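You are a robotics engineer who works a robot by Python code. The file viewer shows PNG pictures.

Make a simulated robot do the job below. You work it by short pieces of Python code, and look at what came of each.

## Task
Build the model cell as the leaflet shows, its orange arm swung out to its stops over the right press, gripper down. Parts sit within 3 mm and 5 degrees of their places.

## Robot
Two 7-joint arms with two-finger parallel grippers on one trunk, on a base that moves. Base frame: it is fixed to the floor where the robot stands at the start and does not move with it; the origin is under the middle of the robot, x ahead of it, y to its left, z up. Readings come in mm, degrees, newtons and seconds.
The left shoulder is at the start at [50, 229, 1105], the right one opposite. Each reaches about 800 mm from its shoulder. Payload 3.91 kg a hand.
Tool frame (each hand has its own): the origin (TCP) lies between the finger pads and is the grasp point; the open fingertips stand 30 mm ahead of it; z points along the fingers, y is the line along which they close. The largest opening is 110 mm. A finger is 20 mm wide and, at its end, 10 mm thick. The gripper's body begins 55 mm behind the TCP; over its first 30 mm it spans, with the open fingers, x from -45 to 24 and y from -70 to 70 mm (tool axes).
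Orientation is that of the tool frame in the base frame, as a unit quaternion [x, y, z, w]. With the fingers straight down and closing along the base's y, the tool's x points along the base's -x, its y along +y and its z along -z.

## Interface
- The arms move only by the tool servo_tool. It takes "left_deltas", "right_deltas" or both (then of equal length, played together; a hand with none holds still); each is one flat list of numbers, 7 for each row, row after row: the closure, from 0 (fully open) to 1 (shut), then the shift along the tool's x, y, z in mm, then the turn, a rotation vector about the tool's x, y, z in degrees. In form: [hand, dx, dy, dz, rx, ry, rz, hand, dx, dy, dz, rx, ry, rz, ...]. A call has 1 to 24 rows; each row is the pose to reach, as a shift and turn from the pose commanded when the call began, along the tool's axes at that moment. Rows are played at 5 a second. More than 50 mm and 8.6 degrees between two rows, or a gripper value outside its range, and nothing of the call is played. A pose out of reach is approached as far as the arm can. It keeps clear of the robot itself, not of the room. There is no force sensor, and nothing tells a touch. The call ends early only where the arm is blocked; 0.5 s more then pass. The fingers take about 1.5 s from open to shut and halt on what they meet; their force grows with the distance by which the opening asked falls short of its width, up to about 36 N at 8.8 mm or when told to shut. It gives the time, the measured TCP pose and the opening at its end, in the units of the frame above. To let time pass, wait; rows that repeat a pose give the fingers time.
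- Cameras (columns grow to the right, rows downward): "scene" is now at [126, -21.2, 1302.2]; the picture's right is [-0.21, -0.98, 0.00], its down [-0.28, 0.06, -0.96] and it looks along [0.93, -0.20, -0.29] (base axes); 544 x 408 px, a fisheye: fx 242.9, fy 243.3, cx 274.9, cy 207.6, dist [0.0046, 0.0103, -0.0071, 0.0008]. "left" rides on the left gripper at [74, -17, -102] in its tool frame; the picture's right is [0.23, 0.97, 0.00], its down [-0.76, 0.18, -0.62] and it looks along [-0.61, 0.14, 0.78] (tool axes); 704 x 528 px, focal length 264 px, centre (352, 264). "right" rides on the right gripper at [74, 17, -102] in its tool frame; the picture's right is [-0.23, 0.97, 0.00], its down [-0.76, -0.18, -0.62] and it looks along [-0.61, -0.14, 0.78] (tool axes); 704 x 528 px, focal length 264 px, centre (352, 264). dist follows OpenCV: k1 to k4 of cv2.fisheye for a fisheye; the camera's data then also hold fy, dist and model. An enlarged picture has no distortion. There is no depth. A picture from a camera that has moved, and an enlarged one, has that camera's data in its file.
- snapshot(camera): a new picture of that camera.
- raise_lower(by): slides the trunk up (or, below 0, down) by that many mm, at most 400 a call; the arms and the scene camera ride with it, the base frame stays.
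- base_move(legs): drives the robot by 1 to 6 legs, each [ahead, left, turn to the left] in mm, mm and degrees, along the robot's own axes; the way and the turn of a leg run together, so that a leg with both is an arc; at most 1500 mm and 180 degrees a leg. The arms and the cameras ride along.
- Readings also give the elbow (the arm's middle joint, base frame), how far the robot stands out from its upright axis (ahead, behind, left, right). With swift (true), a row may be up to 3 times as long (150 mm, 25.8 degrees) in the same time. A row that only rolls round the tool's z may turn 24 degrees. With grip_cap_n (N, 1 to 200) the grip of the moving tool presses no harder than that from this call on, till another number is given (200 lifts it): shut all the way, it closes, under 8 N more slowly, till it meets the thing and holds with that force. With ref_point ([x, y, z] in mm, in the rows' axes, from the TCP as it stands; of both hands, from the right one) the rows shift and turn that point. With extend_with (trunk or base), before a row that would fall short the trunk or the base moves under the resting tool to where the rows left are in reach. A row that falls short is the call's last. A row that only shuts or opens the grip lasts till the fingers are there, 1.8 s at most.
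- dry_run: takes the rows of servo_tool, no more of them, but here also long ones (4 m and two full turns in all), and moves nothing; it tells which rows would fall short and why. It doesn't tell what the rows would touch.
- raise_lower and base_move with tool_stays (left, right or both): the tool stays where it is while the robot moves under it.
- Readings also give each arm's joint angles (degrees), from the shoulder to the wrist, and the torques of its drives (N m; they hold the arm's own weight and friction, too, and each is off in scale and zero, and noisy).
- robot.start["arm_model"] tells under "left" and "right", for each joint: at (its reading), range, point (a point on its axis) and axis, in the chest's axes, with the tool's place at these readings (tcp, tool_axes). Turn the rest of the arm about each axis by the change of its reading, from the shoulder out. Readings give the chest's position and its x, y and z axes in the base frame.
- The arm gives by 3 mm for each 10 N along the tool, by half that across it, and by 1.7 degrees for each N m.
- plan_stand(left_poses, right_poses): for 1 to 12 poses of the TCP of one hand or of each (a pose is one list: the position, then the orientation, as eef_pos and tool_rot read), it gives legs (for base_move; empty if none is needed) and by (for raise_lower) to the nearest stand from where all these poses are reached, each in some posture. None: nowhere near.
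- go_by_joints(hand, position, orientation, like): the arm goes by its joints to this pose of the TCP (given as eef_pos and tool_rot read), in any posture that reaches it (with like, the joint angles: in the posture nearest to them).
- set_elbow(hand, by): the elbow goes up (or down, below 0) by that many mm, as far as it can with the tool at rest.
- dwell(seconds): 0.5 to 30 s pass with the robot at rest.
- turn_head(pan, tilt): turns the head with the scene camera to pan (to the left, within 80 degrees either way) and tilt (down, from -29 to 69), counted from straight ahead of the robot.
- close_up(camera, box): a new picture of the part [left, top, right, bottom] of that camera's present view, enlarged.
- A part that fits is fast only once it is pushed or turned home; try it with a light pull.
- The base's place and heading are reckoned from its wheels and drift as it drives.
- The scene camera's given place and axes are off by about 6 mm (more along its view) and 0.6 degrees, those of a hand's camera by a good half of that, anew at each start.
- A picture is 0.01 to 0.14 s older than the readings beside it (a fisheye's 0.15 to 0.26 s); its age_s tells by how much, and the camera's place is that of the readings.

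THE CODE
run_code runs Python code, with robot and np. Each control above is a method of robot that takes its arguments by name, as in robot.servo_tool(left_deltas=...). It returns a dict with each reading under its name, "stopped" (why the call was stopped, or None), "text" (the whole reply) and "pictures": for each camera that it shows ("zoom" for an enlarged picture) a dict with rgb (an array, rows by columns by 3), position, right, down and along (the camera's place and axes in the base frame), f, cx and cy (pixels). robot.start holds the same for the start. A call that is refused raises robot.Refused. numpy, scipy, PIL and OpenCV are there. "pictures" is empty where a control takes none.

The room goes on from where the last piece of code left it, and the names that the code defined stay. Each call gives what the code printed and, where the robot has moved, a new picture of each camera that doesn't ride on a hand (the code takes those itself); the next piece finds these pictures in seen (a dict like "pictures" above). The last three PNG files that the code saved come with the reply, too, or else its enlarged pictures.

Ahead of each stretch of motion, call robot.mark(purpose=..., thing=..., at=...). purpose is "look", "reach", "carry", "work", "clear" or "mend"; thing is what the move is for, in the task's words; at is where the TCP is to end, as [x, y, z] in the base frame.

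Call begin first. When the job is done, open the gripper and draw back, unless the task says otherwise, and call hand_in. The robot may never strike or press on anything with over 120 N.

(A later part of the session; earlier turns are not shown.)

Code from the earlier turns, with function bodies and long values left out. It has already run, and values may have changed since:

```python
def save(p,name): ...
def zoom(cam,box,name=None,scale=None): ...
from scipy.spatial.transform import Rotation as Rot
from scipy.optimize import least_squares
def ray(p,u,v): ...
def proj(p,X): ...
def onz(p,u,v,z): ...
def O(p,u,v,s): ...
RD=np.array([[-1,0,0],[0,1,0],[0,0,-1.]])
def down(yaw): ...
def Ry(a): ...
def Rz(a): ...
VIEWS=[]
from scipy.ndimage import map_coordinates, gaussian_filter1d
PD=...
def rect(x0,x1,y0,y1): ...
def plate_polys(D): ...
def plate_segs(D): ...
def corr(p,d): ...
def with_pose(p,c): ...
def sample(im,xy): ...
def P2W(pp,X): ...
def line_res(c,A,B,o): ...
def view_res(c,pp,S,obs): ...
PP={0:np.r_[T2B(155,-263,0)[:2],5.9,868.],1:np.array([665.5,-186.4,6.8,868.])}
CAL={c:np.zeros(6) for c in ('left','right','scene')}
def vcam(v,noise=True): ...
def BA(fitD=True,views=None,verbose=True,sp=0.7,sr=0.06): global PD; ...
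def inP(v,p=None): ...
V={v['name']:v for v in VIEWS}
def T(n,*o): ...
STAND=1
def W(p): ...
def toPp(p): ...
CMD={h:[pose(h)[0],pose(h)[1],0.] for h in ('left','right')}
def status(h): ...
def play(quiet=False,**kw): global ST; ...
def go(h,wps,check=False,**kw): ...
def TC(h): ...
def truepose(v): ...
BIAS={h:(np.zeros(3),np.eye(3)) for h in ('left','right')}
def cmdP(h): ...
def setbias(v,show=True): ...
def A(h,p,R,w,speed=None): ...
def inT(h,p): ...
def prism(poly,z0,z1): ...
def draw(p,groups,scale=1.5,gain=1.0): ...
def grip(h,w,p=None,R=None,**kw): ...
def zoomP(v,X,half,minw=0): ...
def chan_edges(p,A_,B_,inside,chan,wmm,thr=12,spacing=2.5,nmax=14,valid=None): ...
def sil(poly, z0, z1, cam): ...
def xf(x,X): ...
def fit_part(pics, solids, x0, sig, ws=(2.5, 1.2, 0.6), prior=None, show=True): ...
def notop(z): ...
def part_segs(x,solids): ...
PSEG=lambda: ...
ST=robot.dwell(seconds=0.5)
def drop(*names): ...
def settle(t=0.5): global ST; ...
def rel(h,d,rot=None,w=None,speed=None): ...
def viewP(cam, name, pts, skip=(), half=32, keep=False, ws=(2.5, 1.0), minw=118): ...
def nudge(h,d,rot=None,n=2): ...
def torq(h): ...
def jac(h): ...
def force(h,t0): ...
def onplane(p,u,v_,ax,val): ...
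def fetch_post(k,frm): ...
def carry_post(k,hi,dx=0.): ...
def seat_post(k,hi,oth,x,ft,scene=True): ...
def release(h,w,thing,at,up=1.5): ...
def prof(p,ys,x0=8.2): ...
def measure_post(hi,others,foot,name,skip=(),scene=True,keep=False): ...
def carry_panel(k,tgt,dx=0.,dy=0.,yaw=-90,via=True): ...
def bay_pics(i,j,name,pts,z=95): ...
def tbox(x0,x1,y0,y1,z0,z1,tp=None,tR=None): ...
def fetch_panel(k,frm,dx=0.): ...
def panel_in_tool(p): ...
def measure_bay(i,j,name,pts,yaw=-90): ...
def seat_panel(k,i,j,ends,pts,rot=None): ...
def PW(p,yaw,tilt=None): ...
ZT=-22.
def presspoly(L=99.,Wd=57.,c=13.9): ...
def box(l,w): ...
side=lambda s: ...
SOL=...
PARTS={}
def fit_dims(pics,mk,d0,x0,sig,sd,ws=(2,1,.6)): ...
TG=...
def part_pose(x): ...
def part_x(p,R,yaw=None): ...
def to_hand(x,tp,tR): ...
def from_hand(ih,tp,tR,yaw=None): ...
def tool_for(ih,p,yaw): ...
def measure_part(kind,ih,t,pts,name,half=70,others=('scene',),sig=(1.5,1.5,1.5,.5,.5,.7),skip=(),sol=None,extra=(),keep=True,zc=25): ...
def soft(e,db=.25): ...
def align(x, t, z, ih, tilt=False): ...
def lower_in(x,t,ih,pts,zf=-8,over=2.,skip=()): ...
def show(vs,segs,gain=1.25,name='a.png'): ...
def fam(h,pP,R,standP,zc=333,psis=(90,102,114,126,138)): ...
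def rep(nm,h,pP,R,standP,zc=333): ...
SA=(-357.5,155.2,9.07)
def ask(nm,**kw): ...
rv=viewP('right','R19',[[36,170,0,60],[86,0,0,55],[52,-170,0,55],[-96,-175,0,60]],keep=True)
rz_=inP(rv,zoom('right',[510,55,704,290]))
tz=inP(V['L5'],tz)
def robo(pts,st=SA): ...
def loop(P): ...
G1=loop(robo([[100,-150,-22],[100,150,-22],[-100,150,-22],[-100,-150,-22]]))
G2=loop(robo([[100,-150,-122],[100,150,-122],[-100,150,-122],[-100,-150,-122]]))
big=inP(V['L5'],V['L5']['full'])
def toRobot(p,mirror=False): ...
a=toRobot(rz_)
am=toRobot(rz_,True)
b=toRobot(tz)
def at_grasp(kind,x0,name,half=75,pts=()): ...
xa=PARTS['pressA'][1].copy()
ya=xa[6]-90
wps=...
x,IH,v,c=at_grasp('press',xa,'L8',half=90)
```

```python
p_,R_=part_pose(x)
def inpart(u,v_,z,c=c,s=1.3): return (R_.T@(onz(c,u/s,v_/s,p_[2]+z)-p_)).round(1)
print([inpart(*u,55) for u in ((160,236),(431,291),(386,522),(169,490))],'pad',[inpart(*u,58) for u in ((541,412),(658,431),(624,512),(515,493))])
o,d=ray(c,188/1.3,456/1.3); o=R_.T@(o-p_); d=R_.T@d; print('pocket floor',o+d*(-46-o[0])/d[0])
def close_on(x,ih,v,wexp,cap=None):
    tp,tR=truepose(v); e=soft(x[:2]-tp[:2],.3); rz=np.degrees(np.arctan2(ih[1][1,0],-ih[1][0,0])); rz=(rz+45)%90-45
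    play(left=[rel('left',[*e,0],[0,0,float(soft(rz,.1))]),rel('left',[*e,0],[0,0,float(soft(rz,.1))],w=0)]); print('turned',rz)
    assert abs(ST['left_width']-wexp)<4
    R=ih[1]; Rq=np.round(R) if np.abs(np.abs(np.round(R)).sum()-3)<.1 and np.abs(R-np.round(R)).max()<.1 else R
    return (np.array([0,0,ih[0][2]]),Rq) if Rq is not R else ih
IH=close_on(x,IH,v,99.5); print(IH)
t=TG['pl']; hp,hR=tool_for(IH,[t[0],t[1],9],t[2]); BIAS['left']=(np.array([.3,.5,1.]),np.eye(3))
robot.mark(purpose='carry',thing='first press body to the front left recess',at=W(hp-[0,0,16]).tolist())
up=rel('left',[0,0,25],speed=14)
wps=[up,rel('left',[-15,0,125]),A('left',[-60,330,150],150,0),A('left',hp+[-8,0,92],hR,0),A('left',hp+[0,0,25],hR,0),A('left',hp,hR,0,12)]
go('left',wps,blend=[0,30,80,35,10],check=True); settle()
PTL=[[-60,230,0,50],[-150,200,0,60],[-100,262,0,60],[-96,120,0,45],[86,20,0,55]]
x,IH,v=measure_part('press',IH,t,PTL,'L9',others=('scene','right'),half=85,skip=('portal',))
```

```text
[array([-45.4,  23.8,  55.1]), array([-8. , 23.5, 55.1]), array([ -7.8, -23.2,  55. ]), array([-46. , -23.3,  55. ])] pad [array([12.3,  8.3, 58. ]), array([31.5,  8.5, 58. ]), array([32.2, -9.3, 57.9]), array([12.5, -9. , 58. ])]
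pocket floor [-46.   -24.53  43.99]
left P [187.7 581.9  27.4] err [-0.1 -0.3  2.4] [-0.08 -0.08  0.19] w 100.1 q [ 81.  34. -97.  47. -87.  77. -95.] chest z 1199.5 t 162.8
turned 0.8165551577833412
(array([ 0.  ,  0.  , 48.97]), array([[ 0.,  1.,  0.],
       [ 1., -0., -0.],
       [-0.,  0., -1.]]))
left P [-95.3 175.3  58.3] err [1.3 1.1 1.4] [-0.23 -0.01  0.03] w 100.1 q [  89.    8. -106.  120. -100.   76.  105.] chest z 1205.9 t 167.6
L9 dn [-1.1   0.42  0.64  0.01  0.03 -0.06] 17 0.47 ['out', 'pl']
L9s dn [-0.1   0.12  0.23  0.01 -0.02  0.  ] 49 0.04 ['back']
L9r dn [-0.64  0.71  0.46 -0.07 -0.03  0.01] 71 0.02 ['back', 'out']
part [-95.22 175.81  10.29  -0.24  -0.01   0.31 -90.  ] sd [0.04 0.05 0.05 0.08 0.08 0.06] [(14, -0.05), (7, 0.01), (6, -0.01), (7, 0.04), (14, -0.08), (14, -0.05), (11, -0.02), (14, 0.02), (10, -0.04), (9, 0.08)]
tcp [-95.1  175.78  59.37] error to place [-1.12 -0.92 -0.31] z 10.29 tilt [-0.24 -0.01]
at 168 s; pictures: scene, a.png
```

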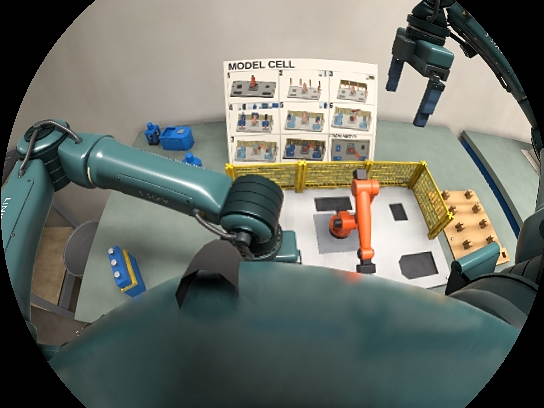

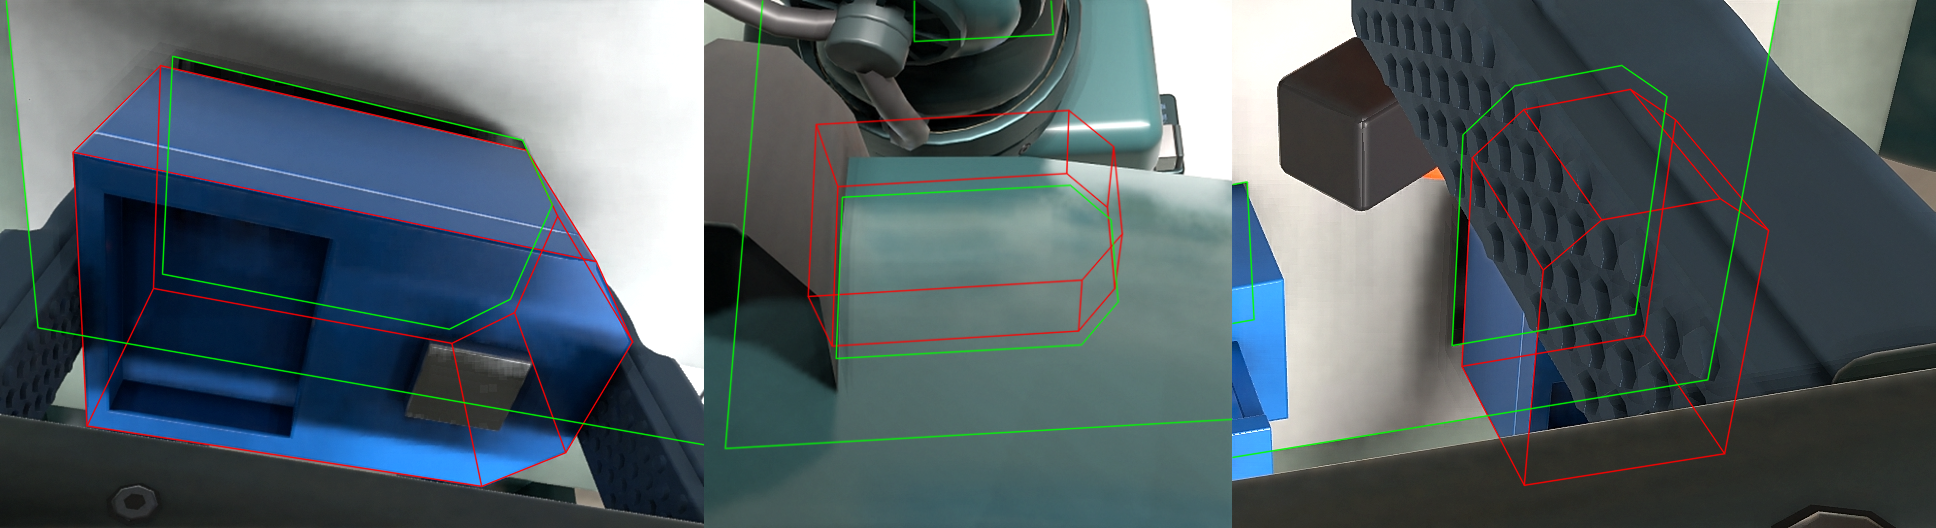

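```python
def subdiv(S,n=12): return [[a+(b-a)*i/n,a+(b-a)*(i+1)/n] for a,b in S for i in range(n)]
fv=inP(v,v['full']); save(draw(fv,[(subdiv(PSEG()),(0,255,0))],1.5,1.2),'a.png')
tl=inP(v,zoom('left',[200,70,500,200])); save(draw(tl,[],1.5,2.0),'b.png')
```

```text
at 168 s; pictures: a.png, b.png
```

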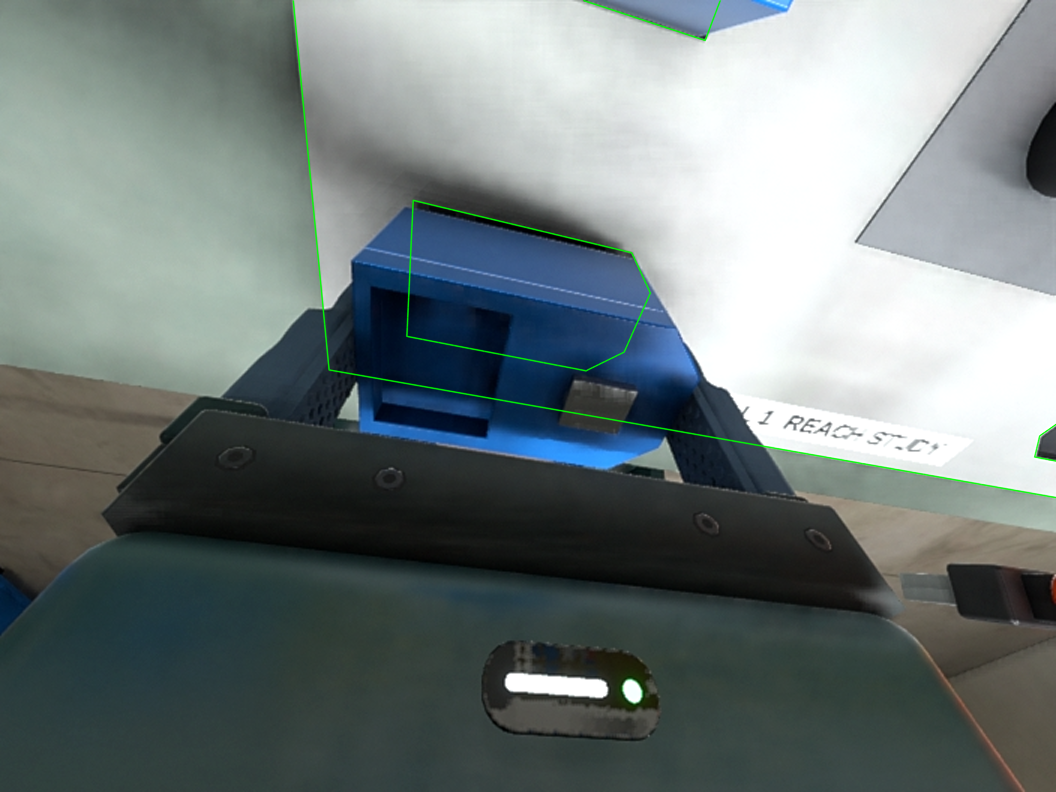

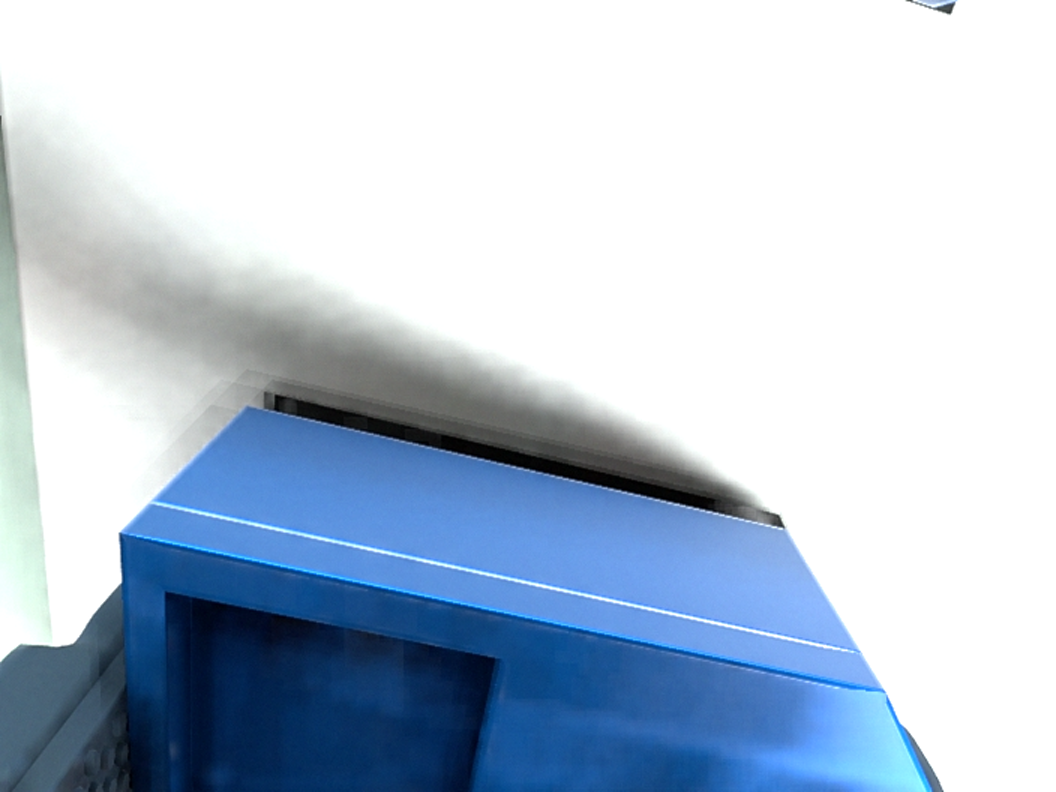

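```python
PD.update(m0=-43.8,m1=56.2,m2=55.2); PK=list(PD)
_pp=plate_polys
def plate_polys(D):
    P=_pp(D); P['mat']=rect(D['m0'],D['m1'],-D['m2'],D['m2']); return P
def white_edges(p,A_,B_,nin,wmm,spacing=3.0):
    L=np.linalg.norm(B_-A_); n=int(np.clip(L/spacing,4,16)); m=min(2.0/L,.25); ts=np.linspace(m,1-m,n); X=A_+ts[:,None]*(B_-A_)
    dep=(X-p['position'])@p['along']; H,Wd=p['rgb'].shape[:2]; out=[]
    uv=proj(p,X); tg=proj(p,X+(B_-A_)/L)-uv; nn=proj(p,X+nin)-uv
    for k in range(n):
        if dep[k]<20: continue
        t=tg[k]/np.linalg.norm(tg[k]); nv=np.array([-t[1],t[0]]); sc=nn[k]@nv
        if sc<0: nv=-nv; sc=-sc
        w=wmm*sc+4; e=np.array([uv[k]+nv*w,uv[k]-nv*w])
        if e.min()<2 or e[:,0].max()>Wd-2 or e[:,1].max()>H-2: continue
        s=np.arange(-w,w,.25); xy=uv[k]+s[:,None,None]*nv+np.arange(-2,3)[None,:,None]*t
        c=sample(p['rgb'],xy).mean(1); g=c[:,0]*.7+c[:,2]*.3; d=-gaussian_filter1d(g,2.5,order=1); d[:12]=0; d[-12:]=0; i=int(np.argmax(d))
        if i<14 or i>len(s)-15: continue
        wv=c[max(i-16,0):i-8].mean(0); dk=c[i+4:i+10].mean(0); gw=g[max(i-16,0):i-8].mean(); gd=g[i+4:i+10].mean()
        if gw<28 or (wv.max()-wv.min())>0.14*wv.max()+2 or gd>gw*(0.9 if gw>110 else .65) or (dk.max()-dk.min())>min(42,.3*dk.max()+6): continue
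        ww=np.clip(d[i-6:i+7]-0.3*d[i],0,None); s0=(ww*s[i-6:i+7]).sum()/ww.sum(); q=uv[k]+s0*nv
        out.append([(q[0]-p['cx'])/p['f'],(q[1]-p['cy'])/p['f'],1.])
    return out
def plate_obs(v,c,pp,D,wmm,skip=()):
    obs={}
    for key,s in plate_segs(D).items():
        if key[0] in skip or key in skip: continue
        A_,B_=P2W(pp,s); t=(B_-A_)/np.linalg.norm(B_-A_); nin=np.cross([0,0,1],t); o=[]
        if key[0]=='mat' and (c['position']-A_)@nin>0: continue
        for p in v['tiles']:
            pc=with_pose(p,c)
            if key[0]=='out':
                k=int(np.linalg.norm(B_-A_)//60)
                for j in range(k): o+=white_edges(pc,A_+(B_-A_)*j/k,A_+(B_-A_)*(j+1)/k,nin,wmm,10)
            else: o+=white_edges(pc,A_,B_,nin,wmm)
        if len(o)>=3: obs[key]=np.array(o)
    return obs
drop('L9')
for w in VIEWS:
    o=plate_obs(w,vcam(w),PP[w['stand']],PD,1.5,skip=[k for k in plate_polys(PD) if k!='mat']); w['obs'].update(o)
BA(verbose=False); print(CAL,PP,{k:round(float(x_),2) for k,x_ in PD.items()})
FILLED=['h1','h2','h3','h4','h5','portal']
PTL=[[-60,255,0,50],[-120,262,0,50],[-35,50,0,45],[-153,0,0,80],[-100,-120,0,60],[10,55,0,45]]
x,IH,v=measure_part('press',IH,t,PTL,'L9',others=('right',),half=85,skip=FILLED)
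print({k:(len(o),line_res(vcam(v),*P2W(PP[1],plate_segs(PD)[k]),o).mean().round(2)) for k,o in v['obs'].items()})
```

```text
{'left': array([ 0.79,  1.49,  1.27,  0.3 , -0.16,  0.32]), 'right': array([-0.11,  0.04, -1.15,  0.09,  0.1 ,  0.11]), 'scene': array([-2.21,  1.17,  4.03,  0.38, -0.14,  0.25])} {0: array([ 671.06, -191.04,    5.98,  871.54]), 1: array([ 664.98, -184.76,    6.59,  871.54])} {'hx': 153.44, 'hy': 261.89, 'hs': 16.5, 'hX': 131.55, 'hp': 159.94, 'a0': -1.97, 'a1': 75.04, 'a2': 141.39, 'a3': 198.49, 'b0': 64.98, 'b1': 106.07, 'b2': 45.56, 'c0': 25.04, 'c1': 78.11, 'c2': -190.52, 'c3': -149.38, 'p0': -125.92, 'p1': -66.83, 'p2': 124.42, 'p3': 225.46, 'pc': 14.34, 'm0': -43.34, 'm1': 56.36, 'm2': 54.89}
L9 dn [-1.44 -0.51  0.9  -0.08 -0.   -0.02] 84 0.05 ['mat', 'out', 'pl', 'pr']
L9r dn [-0.26  0.04 -0.04 -0.1  -0.07 -0.04] 145 0.08 ['back', 'mat', 'out', 'pl', 'pr']
part [-95.28 175.92   9.87  -0.35  -0.18   0.47 -90.  ] sd [0.04 0.05 0.05 0.08 0.08 0.06] [(14, -0.04), (7, 0.0), (6, 0.03), (7, 0.04), (14, -0.0), (14, -0.03), (11, -0.01), (14, 0.1), (10, -0.2), (9, -0.04)]
tcp [-95.03 175.97  59.01] error to place [-1.06 -1.04 -0.47] z 9.87 tilt [-0.35 -0.18]
{('pl', 2): (20, np.float64(0.46)), ('pr', 0): (3, np.float64(0.15)), ('pr', 5): (6, np.float64(0.02)), ('out', 0): (14, np.float64(0.15)), ('out', 3): (26, np.float64(0.02)), ('mat', 2): (15, np.float64(-0.01))}
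at 168 s; pictures: a.png
```

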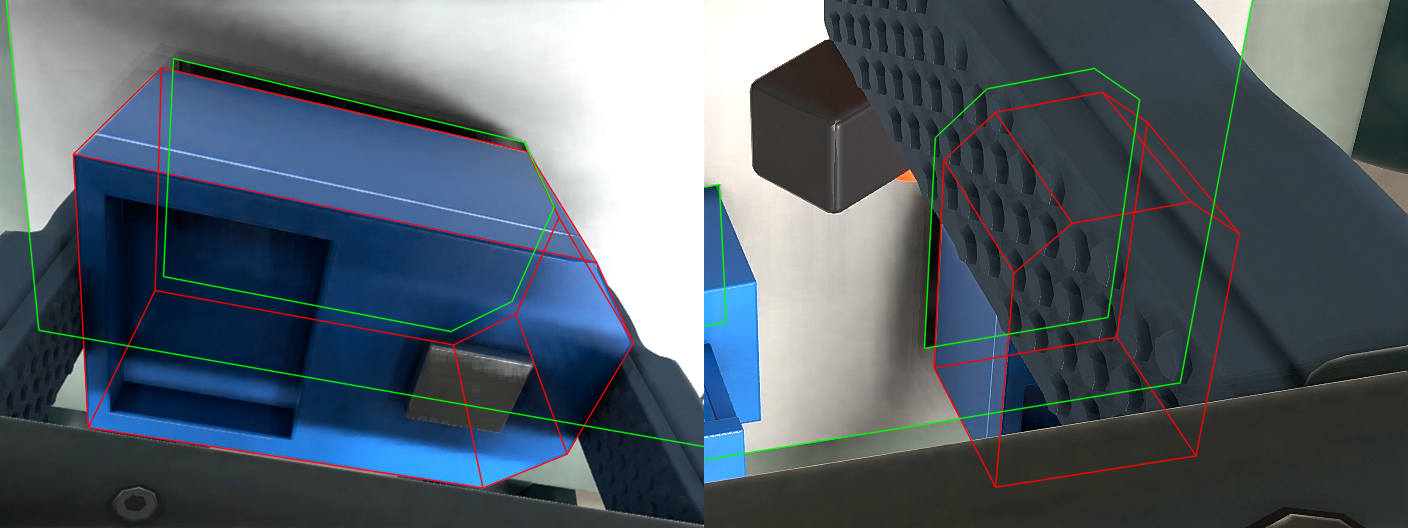

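```python
d_,rot=align(x,t,2.0,IH,tilt=True); go('left',[rel('left',d_,rot,speed=5)]); settle()
x,IH,v=measure_part('press',IH,t,PTL,'Lx',others=('right',),half=85,skip=FILLED,keep=False,sig=(.5,.5,.4,.3,.3,.3))
```

```text
left P [-96.9 175.3  50.9] err [0.7 1.8 1.5] [-0.24  0.14  0.08] w 100.1 q [  88.    8. -107.  120. -101.   76.  105.] chest z 1206.0 t 168.9
Lx dn [-0.5  -0.25  1.3  -0.15 -0.15 -0.06] 80 0.06 ['mat', 'out', 'pl']
Lxr dn [-0.24  0.02 -0.09 -0.11 -0.08 -0.03] 146 0.08 ['back', 'mat', 'out', 'pl', 'pr']
part [-97.29 175.19   2.21  -0.38  -0.08   0.   -90.  ] sd [0.05 0.05 0.05 0.08 0.08 0.06] [(14, -0.04), (7, -0.0), (7, 0.01), (7, 0.03), (14, -0.03), (14, -0.08), (11, -0.02), (14, 0.1), (9, -0.21), (11, -0.0)]
tcp [-97.04 175.16  51.37] error to place [ 0.95 -0.3  -0.  ] z 2.21 tilt [-0.38 -0.08]
at 169 s; pictures: scene, a.png
```

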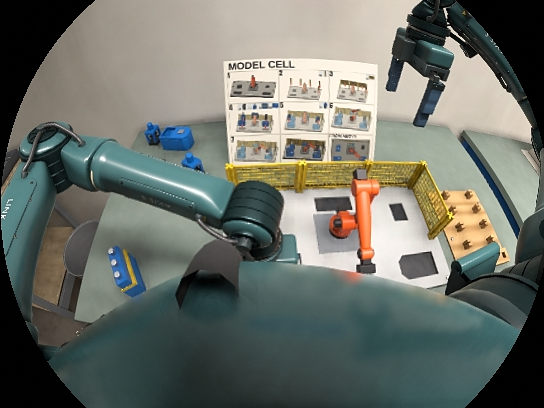

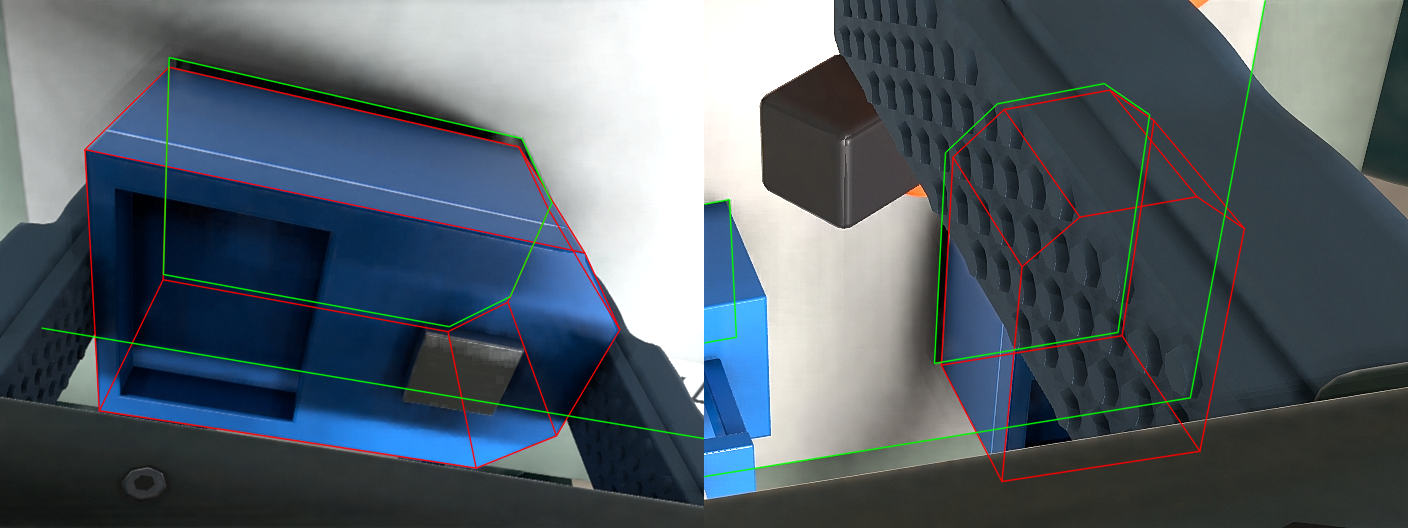

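```python
def finish(kind,x,ih,t,pts,skip,half=85,others=(),zf=-7.,tol=.5,sol=None,extra=(),zr=0.,zc=25):
    for it in range(3):
        e=t[:2]-x[:2]
        if np.abs(e).max()<tol and abs(x[5])<.3 and x[2]<zr+4: break
        d_,rot=align(x,t,zr+1.5,ih); d_[:2]=np.where(np.abs(e)<1.2,e*.5,d_[:2]); nudge('left',d_,rot)
        x,_,v=measure_part(kind,ih,t,pts,'Lx',others=others,half=half,skip=skip,keep=False,sig=(.3,.3,.2,.2,.2,.2),sol=sol,extra=extra,zc=zc)
    else:
        if np.abs(t[:2]-x[:2]).max()>tol+.15: print('not lined up'); return None,None
    t0=torq('left'); e=(t[:2]-x[:2])*.4
    go('left',[rel('left',[*e,zf-2-x[2]],speed=3.2)],v0=.05); settle()
    v=viewP('left','Lx',[[t[0],t[1],zc,half]]+pts,skip=skip); tp,tR=truepose(v); xn=from_hand(ih,tp,tR,t[2]); print('part now',xn,'F',force('left',t0)); return xn,v
xn,v=finish('press',x,IH,t,PTL,FILLED)
if v: show([v],part_segs(np.r_[t[:2],-7,0,0,0,t[2]],SOL['press']))
```

```text
left P [-96.6 174.   50.6] err [0.6 0.6 1.9] [-0.24  0.14  0.08] w 100.1 q [  88.    8. -107.  120. -101.   76.  104.] chest z 1205.9 t 170.4
Lx dn [-0.62  0.17  0.9   0.04 -0.09 -0.07] 69 0.04 ['mat', 'out', 'pl']
part [-96.25 175.35   1.48  -0.26  -0.14  -0.01 -90.  ] sd [0.05 0.05 0.05 0.08 0.09 0.07] [(14, -0.01), (7, 0.0), (7, 0.04), (7, 0.03), (14, -0.06), (14, -0.03), (10, -0.02), (14, 0.1)]
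tcp [-96.11 175.37  50.63] error to place [-0.09 -0.46  0.01] z 1.48 tilt [-0.26 -0.14]
left P [-96.3 174.9  42. ] err [0.8 1.7 3.8] [-0.24  0.14  0.08] w 100.1 q [  87.    7. -108.  119. -102.   75.  104.] chest z 1206.2 t 171.4
Lx dn [-0.31  1.08 -0.5   0.11 -0.    0.  ] 38 0.07 ['mat', 'out', 'pl']
part now [-96.68 174.56  -6.87  -0.14  -0.02   0.12 -90.  ] F [ 0.4  -1.1  -6.86]
at 172 s; pictures: scene, a.png
```

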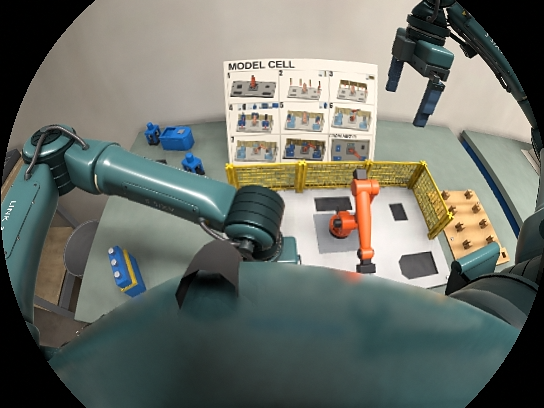

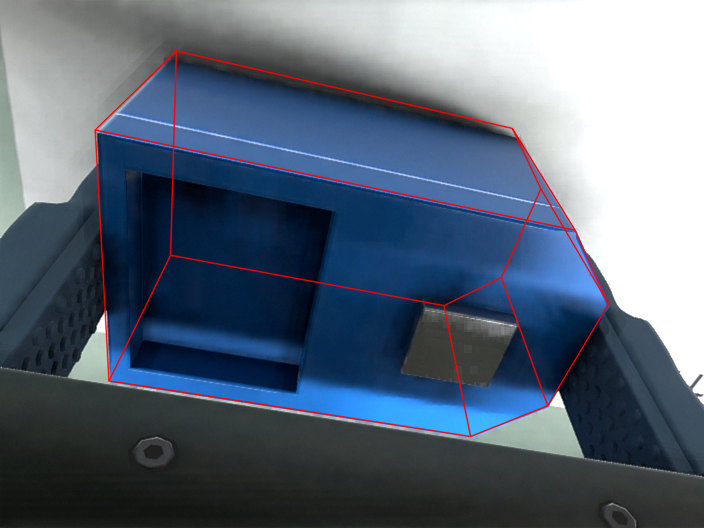

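```python
print('motor',[onplane(rz_,u[0]/1.5,u[1]/1.5,1,-12).round(0) for u in ((158,590),(197,609),(197,565))])
release('left',110,'first press body',[-96,175,110],up=2.5)
xy_=PARTS['yellow'][1].copy(); xy_[2]=ZT; yy=xy_[6]+90; RY=down(yy)@Ry(-8); gp=np.r_[xy_[:2],38]+down(yy)[:,0]*3
BIAS['left']=(np.array([.3,.5,1.]),np.eye(3))
robot.mark(purpose='reach',thing='banded machine',at=W(gp).tolist())
wps=[rel('left',[0,0,35],speed=22),A('left',[-100,178,135],180,110),A('left',gp+[0,0,95],RY,110),A('left',gp+[0,0,55],RY,110),A('left',gp,RY,110,14)]
go('left',wps,blend=[0,25,35,0],check=True); settle()
x,IH,v,c=at_grasp('yellow',xy_,'L10',half=85)
```

```text
motor [array([ 30., -12., 178.]), array([ 22., -12., 191.]), array([ 16., -12., 169.])]
left P [-83.  475.5  39.2] err [0.5 0.2 2.2] [ 0.16 -0.03  0.22] w 109.9 q [  86.   65. -110.  128. -106.   81.   -2.] chest z 1208.0 t 176.4
part [-84.25 478.33 -20.67   0.02   0.02   0.41  31.07] sd [0.06 0.06 0.17 0.09 0.09 0.1 ] [(14, -0.0), (13, 0.0), (13, 0.01)]
tcp [-81.74 474.09  39.  ] part-tcp [ -2.51   4.24 -59.67] turn 0.4071107612312297 in hand [ 3.4   0.08 59.78] [ 6.11  6.38 89.66]
at 177 s; pictures: scene, a.png
```

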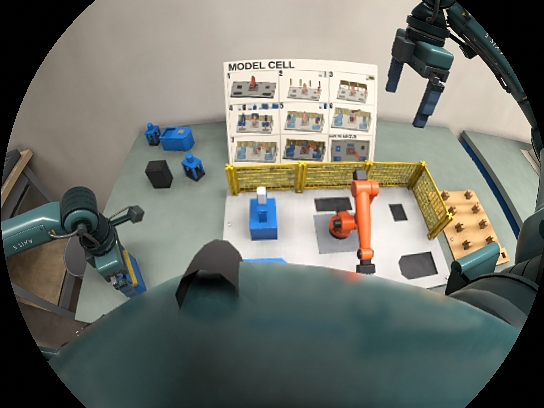

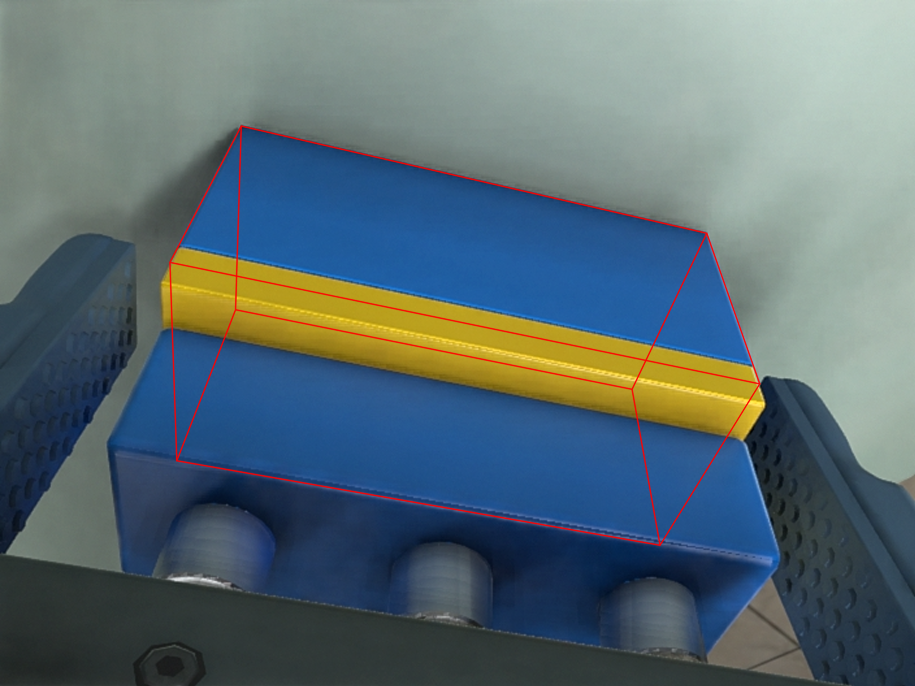

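```python
play(left=[rel('left',[0,0,0],w=0)]); assert abs(ST['left_width']-90)<4
robot.mark(purpose='carry',thing='banded machine to the recess behind the model arm',at=W([88,0,53]).tolist())
go('left',[rel('left',[0,0,25],speed=14),rel('left',[25,-10,175])],blend=10,check=True); settle()
SOL['yellow']=[(box(90,40),0,42.5,'blue',notop(42.5))]
ct=inT('left',zoom('left',[170,70,560,360]))
Rt=down(90)@Ry(-8)   # a frame in which the part stands upright
def asframe(p,R): 
    q=dict(p); q['position']=R@p['position']
    for k in ('right','down','along'): q[k]=R@p[k]
    return q
cu=asframe(ct,Rt); x0=part_x(Rt@IH[0],Rt@IH[1],0)
dd,xu=fit_dims([cu],lambda l,w,h,l2,w2,h2:[(box(l,w),0,h,'blue',notop(h)),(box(l2,w2),52,h2,'blue',lambda s:not(s[0][2]==52 and s[1][2]==52))],[90,40,42.5,87,26,78],x0,[1,1,.7,.3,.3,.3],[.15,.15,.1,2,2,1])
IH=to_hand(xu,np.zeros(3),Rt); print(IH[0])
save(draw(cu,[(part_segs(xu,SOL['yellow']+[(box(dd[3],dd[4]),52,dd[5])]),(255,0,0))],1.3,1.2),'a.png')
```

```text
left P [-82.8 475.6  39.5] err [0.6 0.3 2.5] [ 0.01 -0.09  0.23] w 89.8 q [  86.   65. -110.  128. -106.   81.   -2.] chest z 1208.0 t 178.0
left P [-56.8 465.9 215.2] err [1.6 0.7 3.2] [ 0.01 -0.09  0.23] w 89.8 q [110.  62. -97. 126. -77. 101.  -4.] chest z 1201.7 t 180.0
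dims [90.   39.98 42.5  89.08 25.62 77.39] pose [ -0.2    4.97 -59.81   0.04  -0.01   0.14   0.  ] [-0.02, 0.01, 0.0, -0.09, 0.1, -0.12, -0.01, -0.08]
[ 3.41  0.2  59.92]
at 180 s; pictures: scene, a.png
```

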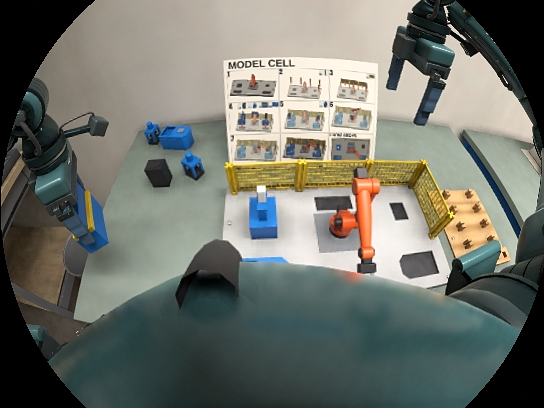

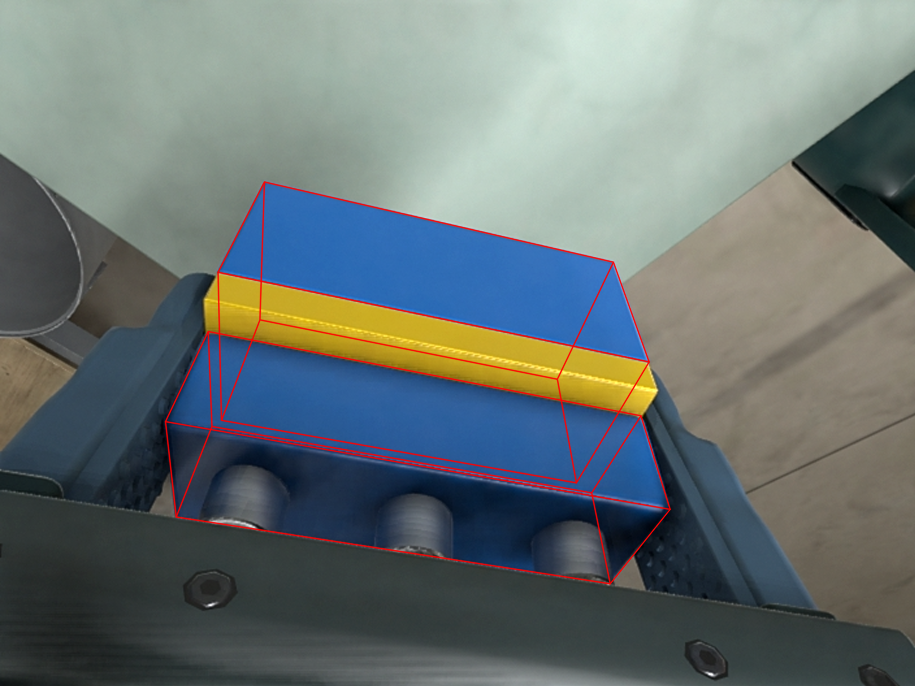

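```python
def leg(frm,to):
    th=to[2]-frm[2]; ch=Rz(-frm[2])[:2,:2]@(np.array(to[:2])-frm[:2]); s=np.sinc(np.radians(th)/2/np.pi)
    return [*map(float,Rz(-th/2)[:2,:2]@ch/s),float(th)]
def chest(): 
    ax=np.array(ST['chest axes']); return np.array(ST['chest position']),np.degrees(np.arctan2(ax[0][1],ax[0][0]))
CH0=(np.array([292.3,-71.7,0]),15.68)
def drive(legs):
    global ST,STAND,CH0
    c0,a0=CH0; ST=robot.base_move(legs=legs); print('stopped',ST['stopped'],ST['robot x, y, heading'],ST['chest position'],[l for l in ST['text'].split('\n') if ':' not in l[:32]])
    c1,a1=chest(); c1[2]=0; R=Rz(a1-a0)
    for h in CMD:
        CMD[h][0]=R@(CMD[h][0]-c0)+c1; CMD[h][1]=R@CMD[h][1]
    CH0=(c1,a1); PP[STAND+1]=PP[STAND].copy(); STAND+=1
    for h in CMD: status(h)
SB=(-365,200,-45); print(leg(SA,SB))
drive([leg(SA,SB)])
ST=robot.turn_head(pan=22,tilt=52); settle()
save(np.hstack([robot.snapshot(camera=c_)['pictures'][c_]['rgb'] for c_ in ('left','right')]),'a.png')
```

```text
[-21.750426343998964, 41.83779649916991, -54.07]
stopped stopped in leg 1: the robot was blocked (the scanner: something stands in the base's way); the commanded pose is now the measured one [280.5, -47.7, -17.4] [281.4, -47.8, 1202.1] []
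left P [ 54.5 278.3 216.6] err [0.5 0.1 4.6] [-0.05 -0.03  0.27] w 89.8 q [110.  62. -97. 126. -77. 101.  -4.] chest z 1202.1 t 186.8
right P [-115.2 -273.6  300.8] err [-0.9  0.2  0.5] [0.04 0.16 0.19] w 108.3 q [103.  63. -76. 104. -77. 113. 144.] chest z 1202.1 t 186.8
at 189 s; pictures: scene, a.png
```

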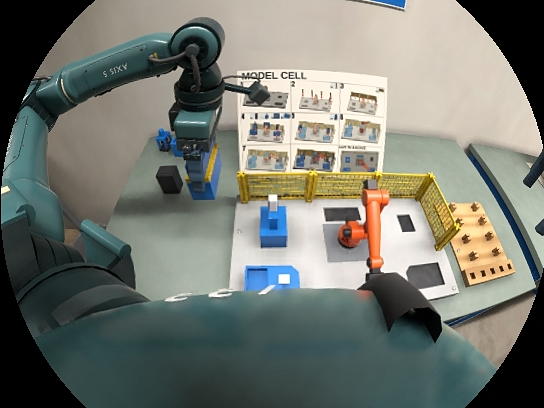

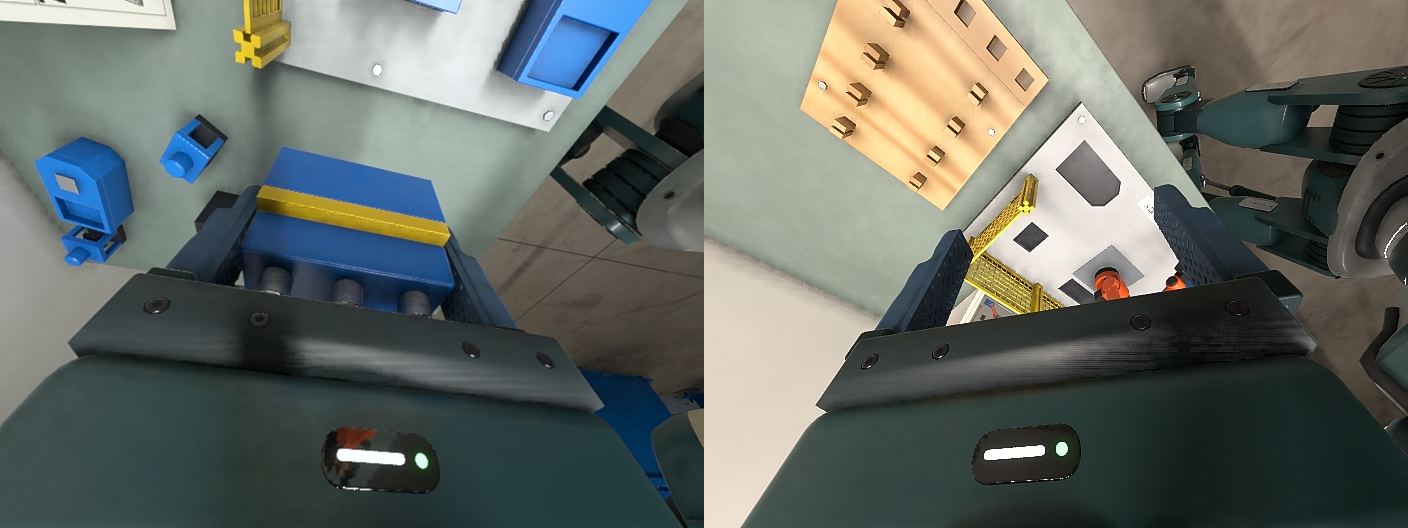

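```python
FILLED=['h1','h2','h3','h4','h5','portal','pl']
def relocate(specs):
    vs=[]
    for cam,name,pts_ in specs:
        full=robot.snapshot(camera=cam)['pictures'][cam]; vs.append(viewP(cam,name,pts_,skip=FILLED,ws=(9,4,2,1)))
    for it in range(2):
        S=plate_segs(PD)
        def f(y):
            pp=np.r_[y[:3],PP[STAND][3]]; r=[]
            for i,w in enumerate(vs):
                dn=y[3+6*i:9+6*i]; r+=[view_res(corr(vcam(w,False),dn),pp,S,w['obs'])/1.2,dn[:3]/.7,dn[3:]/.07]
            return np.concatenate(r)
        y=least_squares(f,np.r_[PP[STAND][:3],np.concatenate([w['dn'] for w in vs])],loss='soft_l1').x; PP[STAND][:3]=y[:3]
        for i,w in enumerate(vs): w['dn']=y[3+6*i:9+6*i]; w['obs']=plate_obs(w,vcam(w),PP[STAND],PD,1.2,FILLED)
    print('plate',PP[STAND],[(w['name'],w['dn'],sum(len(o) for o in w['obs'].values())) for w in vs])
    c,a=CH0; sp=np.r_[toPp(c)[:2],a-PP[STAND][2]]; print('stand',sp); return vs,sp
vs,SB1=relocate([('right','R20',[[-96,-175,0,65],[52,-170,0,55],[-20,-40,0,60],[-130,-250,0,60]]),('scene','S20',[[86,10,0,60],[52,-170,0,55],[-96,-175,0,65],[0,30,0,60],[50,250,0,70]]),('left','L20',[[-130,250,0,60],[0,262,0,60],[100,255,0,50]])])
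lv=inP(vs[2]); print('blue thing',onz(lv,585,372,-872),onz(lv,650,380,-872),onz(lv,680,400,-872))
rz2=inP(vs[0],zoom('right',[420,40,704,290])); lz2=inP(vs[2],zoom('left',[500,40,704,260]))
save(draw(rz2,[],1.3,1.5),'a.png'); save(draw(lz2,[],1.3,1.6),'b.png')
def ask(nm,**kw):
    d=robot.plan_stand(**kw); s=''
    if d.get('legs'):
        c=CH0[0]+Rz(CH0[1])@[d['legs'][0][0],d['legs'][0][1],0]; s=f"centre P {toPp(c)[:2].round(0)} heading {CH0[1]-PP[STAND][2]+sum(l[2] for l in d['legs']):.0f}"
    print(nm,d['text'].replace('\n',' '),s)
for p in ([340,445,26],[360,445,26],[380,445,26],[340,200,100],[360,200,100],[380,200,100],[400,200,100],[52,-170,58],[200,-200,100]): ask(p,left_poses=[PW(p,79)])
```

```text
R20 dn [-1.9   6.53  6.24 -0.03  0.4  -0.72] 286 0.07 ['back', 'cab', 'mat', 'out', 'pr']
S20 dn [-2.2   0.16  0.16 -0.01 -0.58 -0.7 ] 267 0.05 ['back', 'cab', 'mat', 'out', 'pr']
L20 dn [-0.03  9.13  0.1  -0.01  0.01 -1.03] 33 0.02 ['out']
plate [ 662.66 -192.      5.71  871.54] [('R20', array([-0.1 , -0.16,  0.82, -0.01, -0.07, -0.  ]), 290), ('S20', array([ 0.41,  0.28,  0.09, -0.02,  0.  , -0.01]), 267), ('L20', array([-0.01,  0.28,  0.14, -0.02, -0.01,  0.01]), 32)]
stand [-365.03  181.41  -22.93]
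blue thing [-2847.95  2412.3   -872.  ] [-3647.09  2401.17  -872.  ] [-4570.33  2800.11  -872.  ]
[340, 445, 26] legs: [] by: -100.0 
[360, 445, 26] legs: [[-75.0, 75.0, 0.0], [0.0, 0.0, -60.0]] by: -100.0 centre P [-405.  280.] heading -83
[380, 445, 26] legs: None by: None 
[340, 200, 100] legs: [[-75.0, 75.0, 0.0], [0.0, 0.0, -60.0]] by: 0.0 centre P [-405.  280.] heading -83
[360, 200, 100] legs: [[-75.0, 75.0, 0.0], [0.0, 0.0, -60.0]] by: 0.0 centre P [-405.  280.] heading -83
[380, 200, 100] legs: [[-75.0, 75.0, 0.0], [0.0, 0.0, -60.0]] by: 0.0 centre P [-405.  280.] heading -83
[400, 200, 100] legs: [[-75.0, 75.0, 0.0], [0.0, 0.0, -60.0]] by: 0.0 centre P [-405.  280.] heading -83
[52, -170, 58] legs: [[75.0, -225.0, 0.0]] by: 0.0 centre P [-384.  -55.] heading -23
[200, -200, 100] legs: [[75.0, -300.0, 0.0], [0.0, 0.0, -15.0]] by: 0.0 centre P [-413. -124.] heading -38
at 189 s; pictures: scene, a.png, b.png
```

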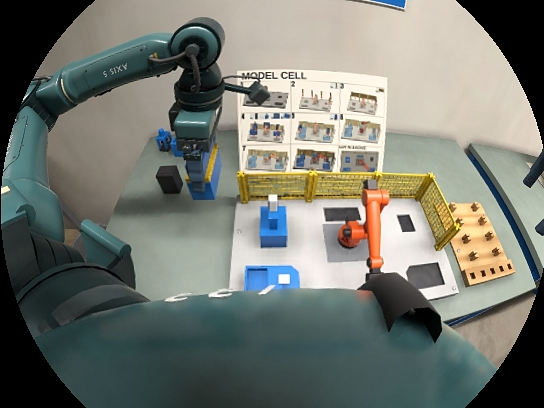

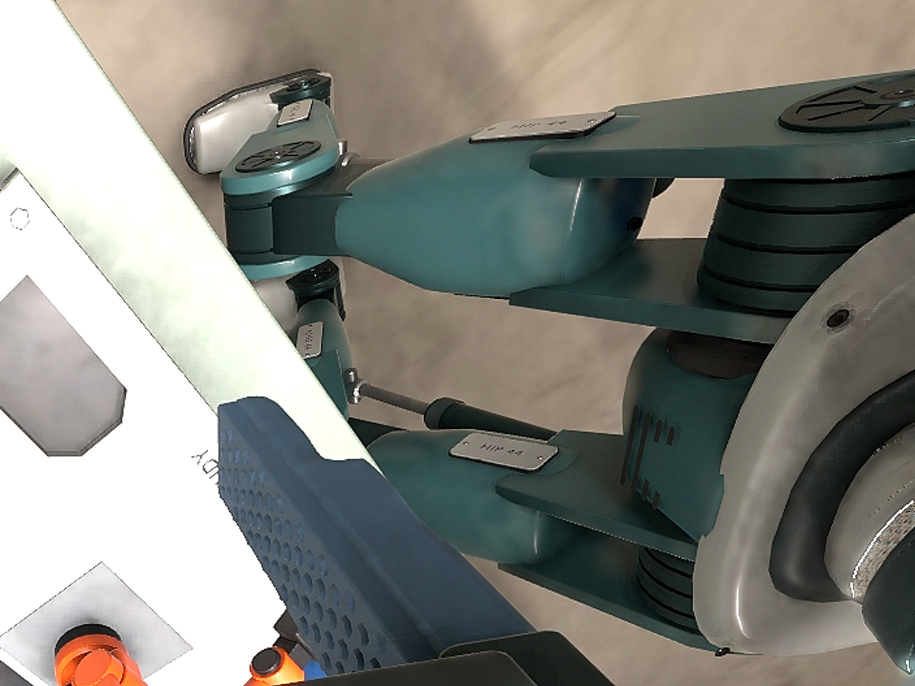

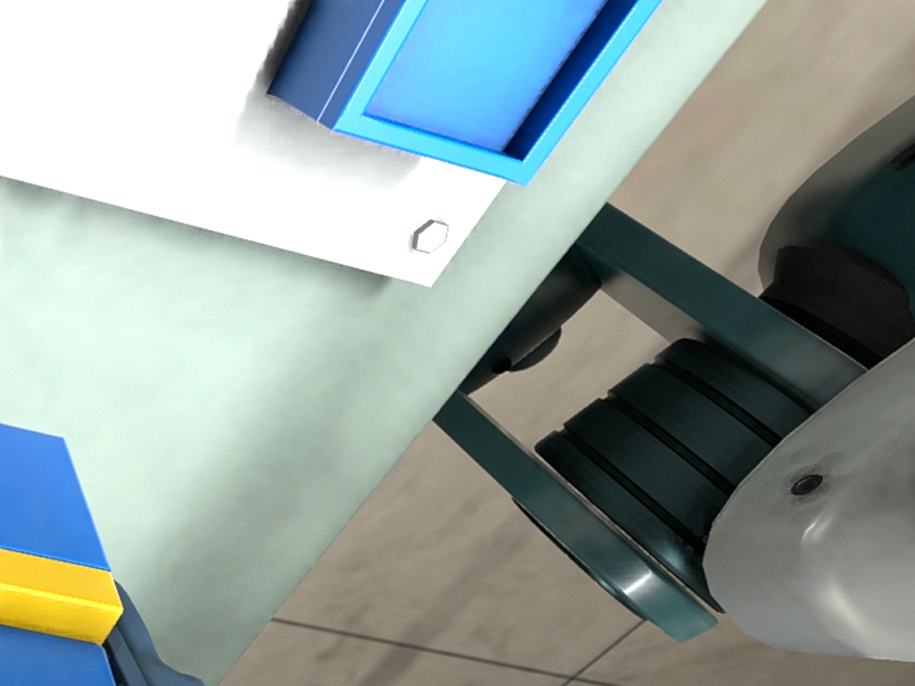

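```python
for w in vs: VIEWS.append(w)
setbias(vs[2]); BIAS['left']=(BIAS['left'][0]*[1,1,.4],np.eye(3))
t=TG['yellow'].copy()
# the part's own x axis may point either way along the recess
for yaw_ in (90,-90):
    hp,hR=tool_for(IH,[t[0],t[1],9],yaw_)
    if hR[0,0]>0: t[2]=yaw_; break
print(hp,hR)
robot.mark(purpose='carry',thing='banded machine to the recess behind the model arm',at=W(hp-[0,0,16]).tolist())
wps=[A('left',[hp[0],40,212],hR,0),A('left',hp+[0,0,140],hR,0),A('left',hp+[0,0,95],hR,0,20)]
go('left',wps,blend=[20,15],check=True); settle()
PTY=[[153,60,0,60],[153,-60,0,60],[52,-170,0,55],[0,55,0,50],[0,-55,0,50],[-96,-150,0,60]]
x,_,v=measure_part('yellow',IH,t,PTY,'L21',others=('scene','right'),half=80,skip=FILLED,zc=110,sig=(.5,.5,.5,.3,.3,.3))
```

```text
true [ 51.77 284.4  215.35] bias [-1.   -1.66  3.35] [-0.   -0.09  0.18]
[90.41  0.2  68.81] [[ 0.99 -0.   -0.14]
 [-0.   -1.    0.  ]
 [-0.14  0.   -0.99]]
left P [ 94.5   2.2 165.3] err [3.1 0.7 2.8] [0.18 0.09 0.28] w 89.8 q [ 100.   12. -102.   74.  -70.   85.   83.] chest z 1202.6 t 192.4
L21 dn [-0.06  0.53  0.76  0.12 -0.05 -0.  ] 125 0.06 ['back', 'cab', 'out']
L21s dn [ 0.51  0.25  0.16 -0.02 -0.01  0.  ] 319 0.06 ['back', 'cab', 'mat', 'out', 'pr']
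L21r dn [ 0.62 -0.69  0.82 -0.06 -0.15 -0.04] 384 0.07 ['back', 'cab', 'mat', 'out', 'pr']
part [ 88.49   1.18 106.51  -0.23  -0.17   0.11  90.  ] sd [0.06 0.05 0.06 0.18 0.1  0.08] [(14, 0.07), (14, 0.09), (14, -0.1), (14, -0.03), (13, -0.06), (6, -0.35)]
tcp [ 93.21   1.14 165.85] error to place [-3.01 -1.18 -0.11] z 106.51 tilt [-0.23 -0.17]
at 193 s; pictures: scene, a.png
```

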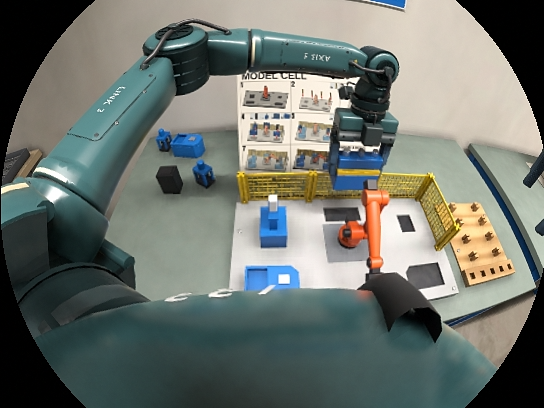

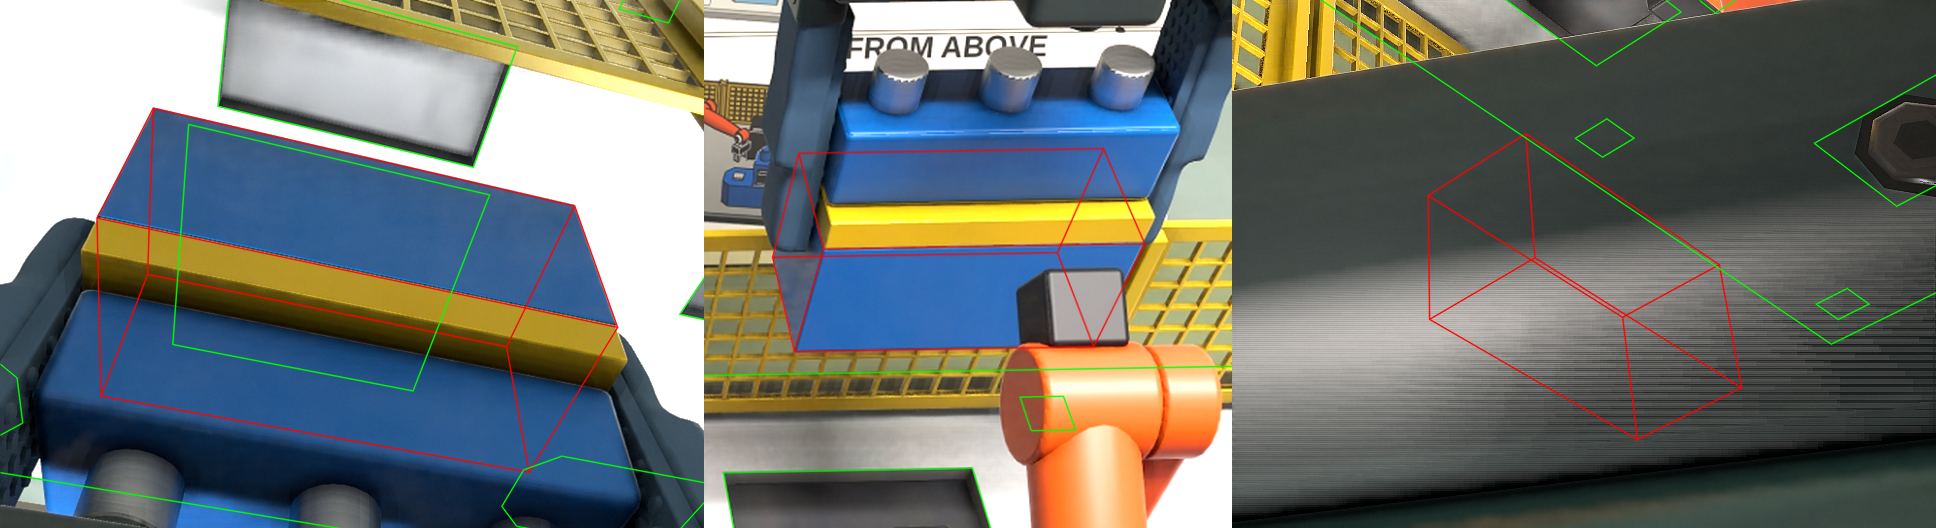

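```python
d_,rot=align(x,t,4,IH); go('left',[rel('left',d_*[1,1,.3],rot,speed=20),rel('left',d_*[1,1,.85],rot,speed=20),rel('left',d_,rot,speed=6)],blend=5); settle()
PTY=[[153,30,0,50],[153,-30,0,50],[52,-170,0,55],[0,55,0,50],[0,-55,0,50],[-96,-150,0,60]]
x,_,v=measure_part('yellow',IH,t,PTY,'Lx',others=('scene',),half=70,skip=FILLED,keep=False,sig=(.5,.5,.5,.3,.3,.3),zc=15)
save(draw(inP(v,v['full']),[(subdiv(PSEG()),(0,255,0))],1),'b.png')
```

```text
left P [90.1  1.1 63.5] err [1.4 0.4 3.5] [0.18 0.09 0.31] w 89.8 q [  91.   10. -108.   73.  -75.   75.   82.] chest z 1203.5 t 194.8
Lx dn [ 0.14 -0.46  3.45  0.03  0.21  0.16] 47 0.09 ['cab', 'out']
Lxs dn [ 0.09  0.02  0.36 -0.06  0.04  0.  ] 293 0.07 ['back', 'cab', 'mat', 'out', 'pr']
part [85.03 -0.    3.31  0.2   0.15  0.27 90.  ] sd [0.06 0.05 0.07 0.19 0.12 0.09] [(10, -0.24), (14, -0.05), (2, 0.02), (13, -0.01), (10, -0.01), (13, -0.05)]
tcp [88.08 -1.   60.65] error to place [ 0.45  0.   -0.27] z 3.31 tilt [0.2  0.15]
at 195 s; pictures: scene, a.png, b.png
```

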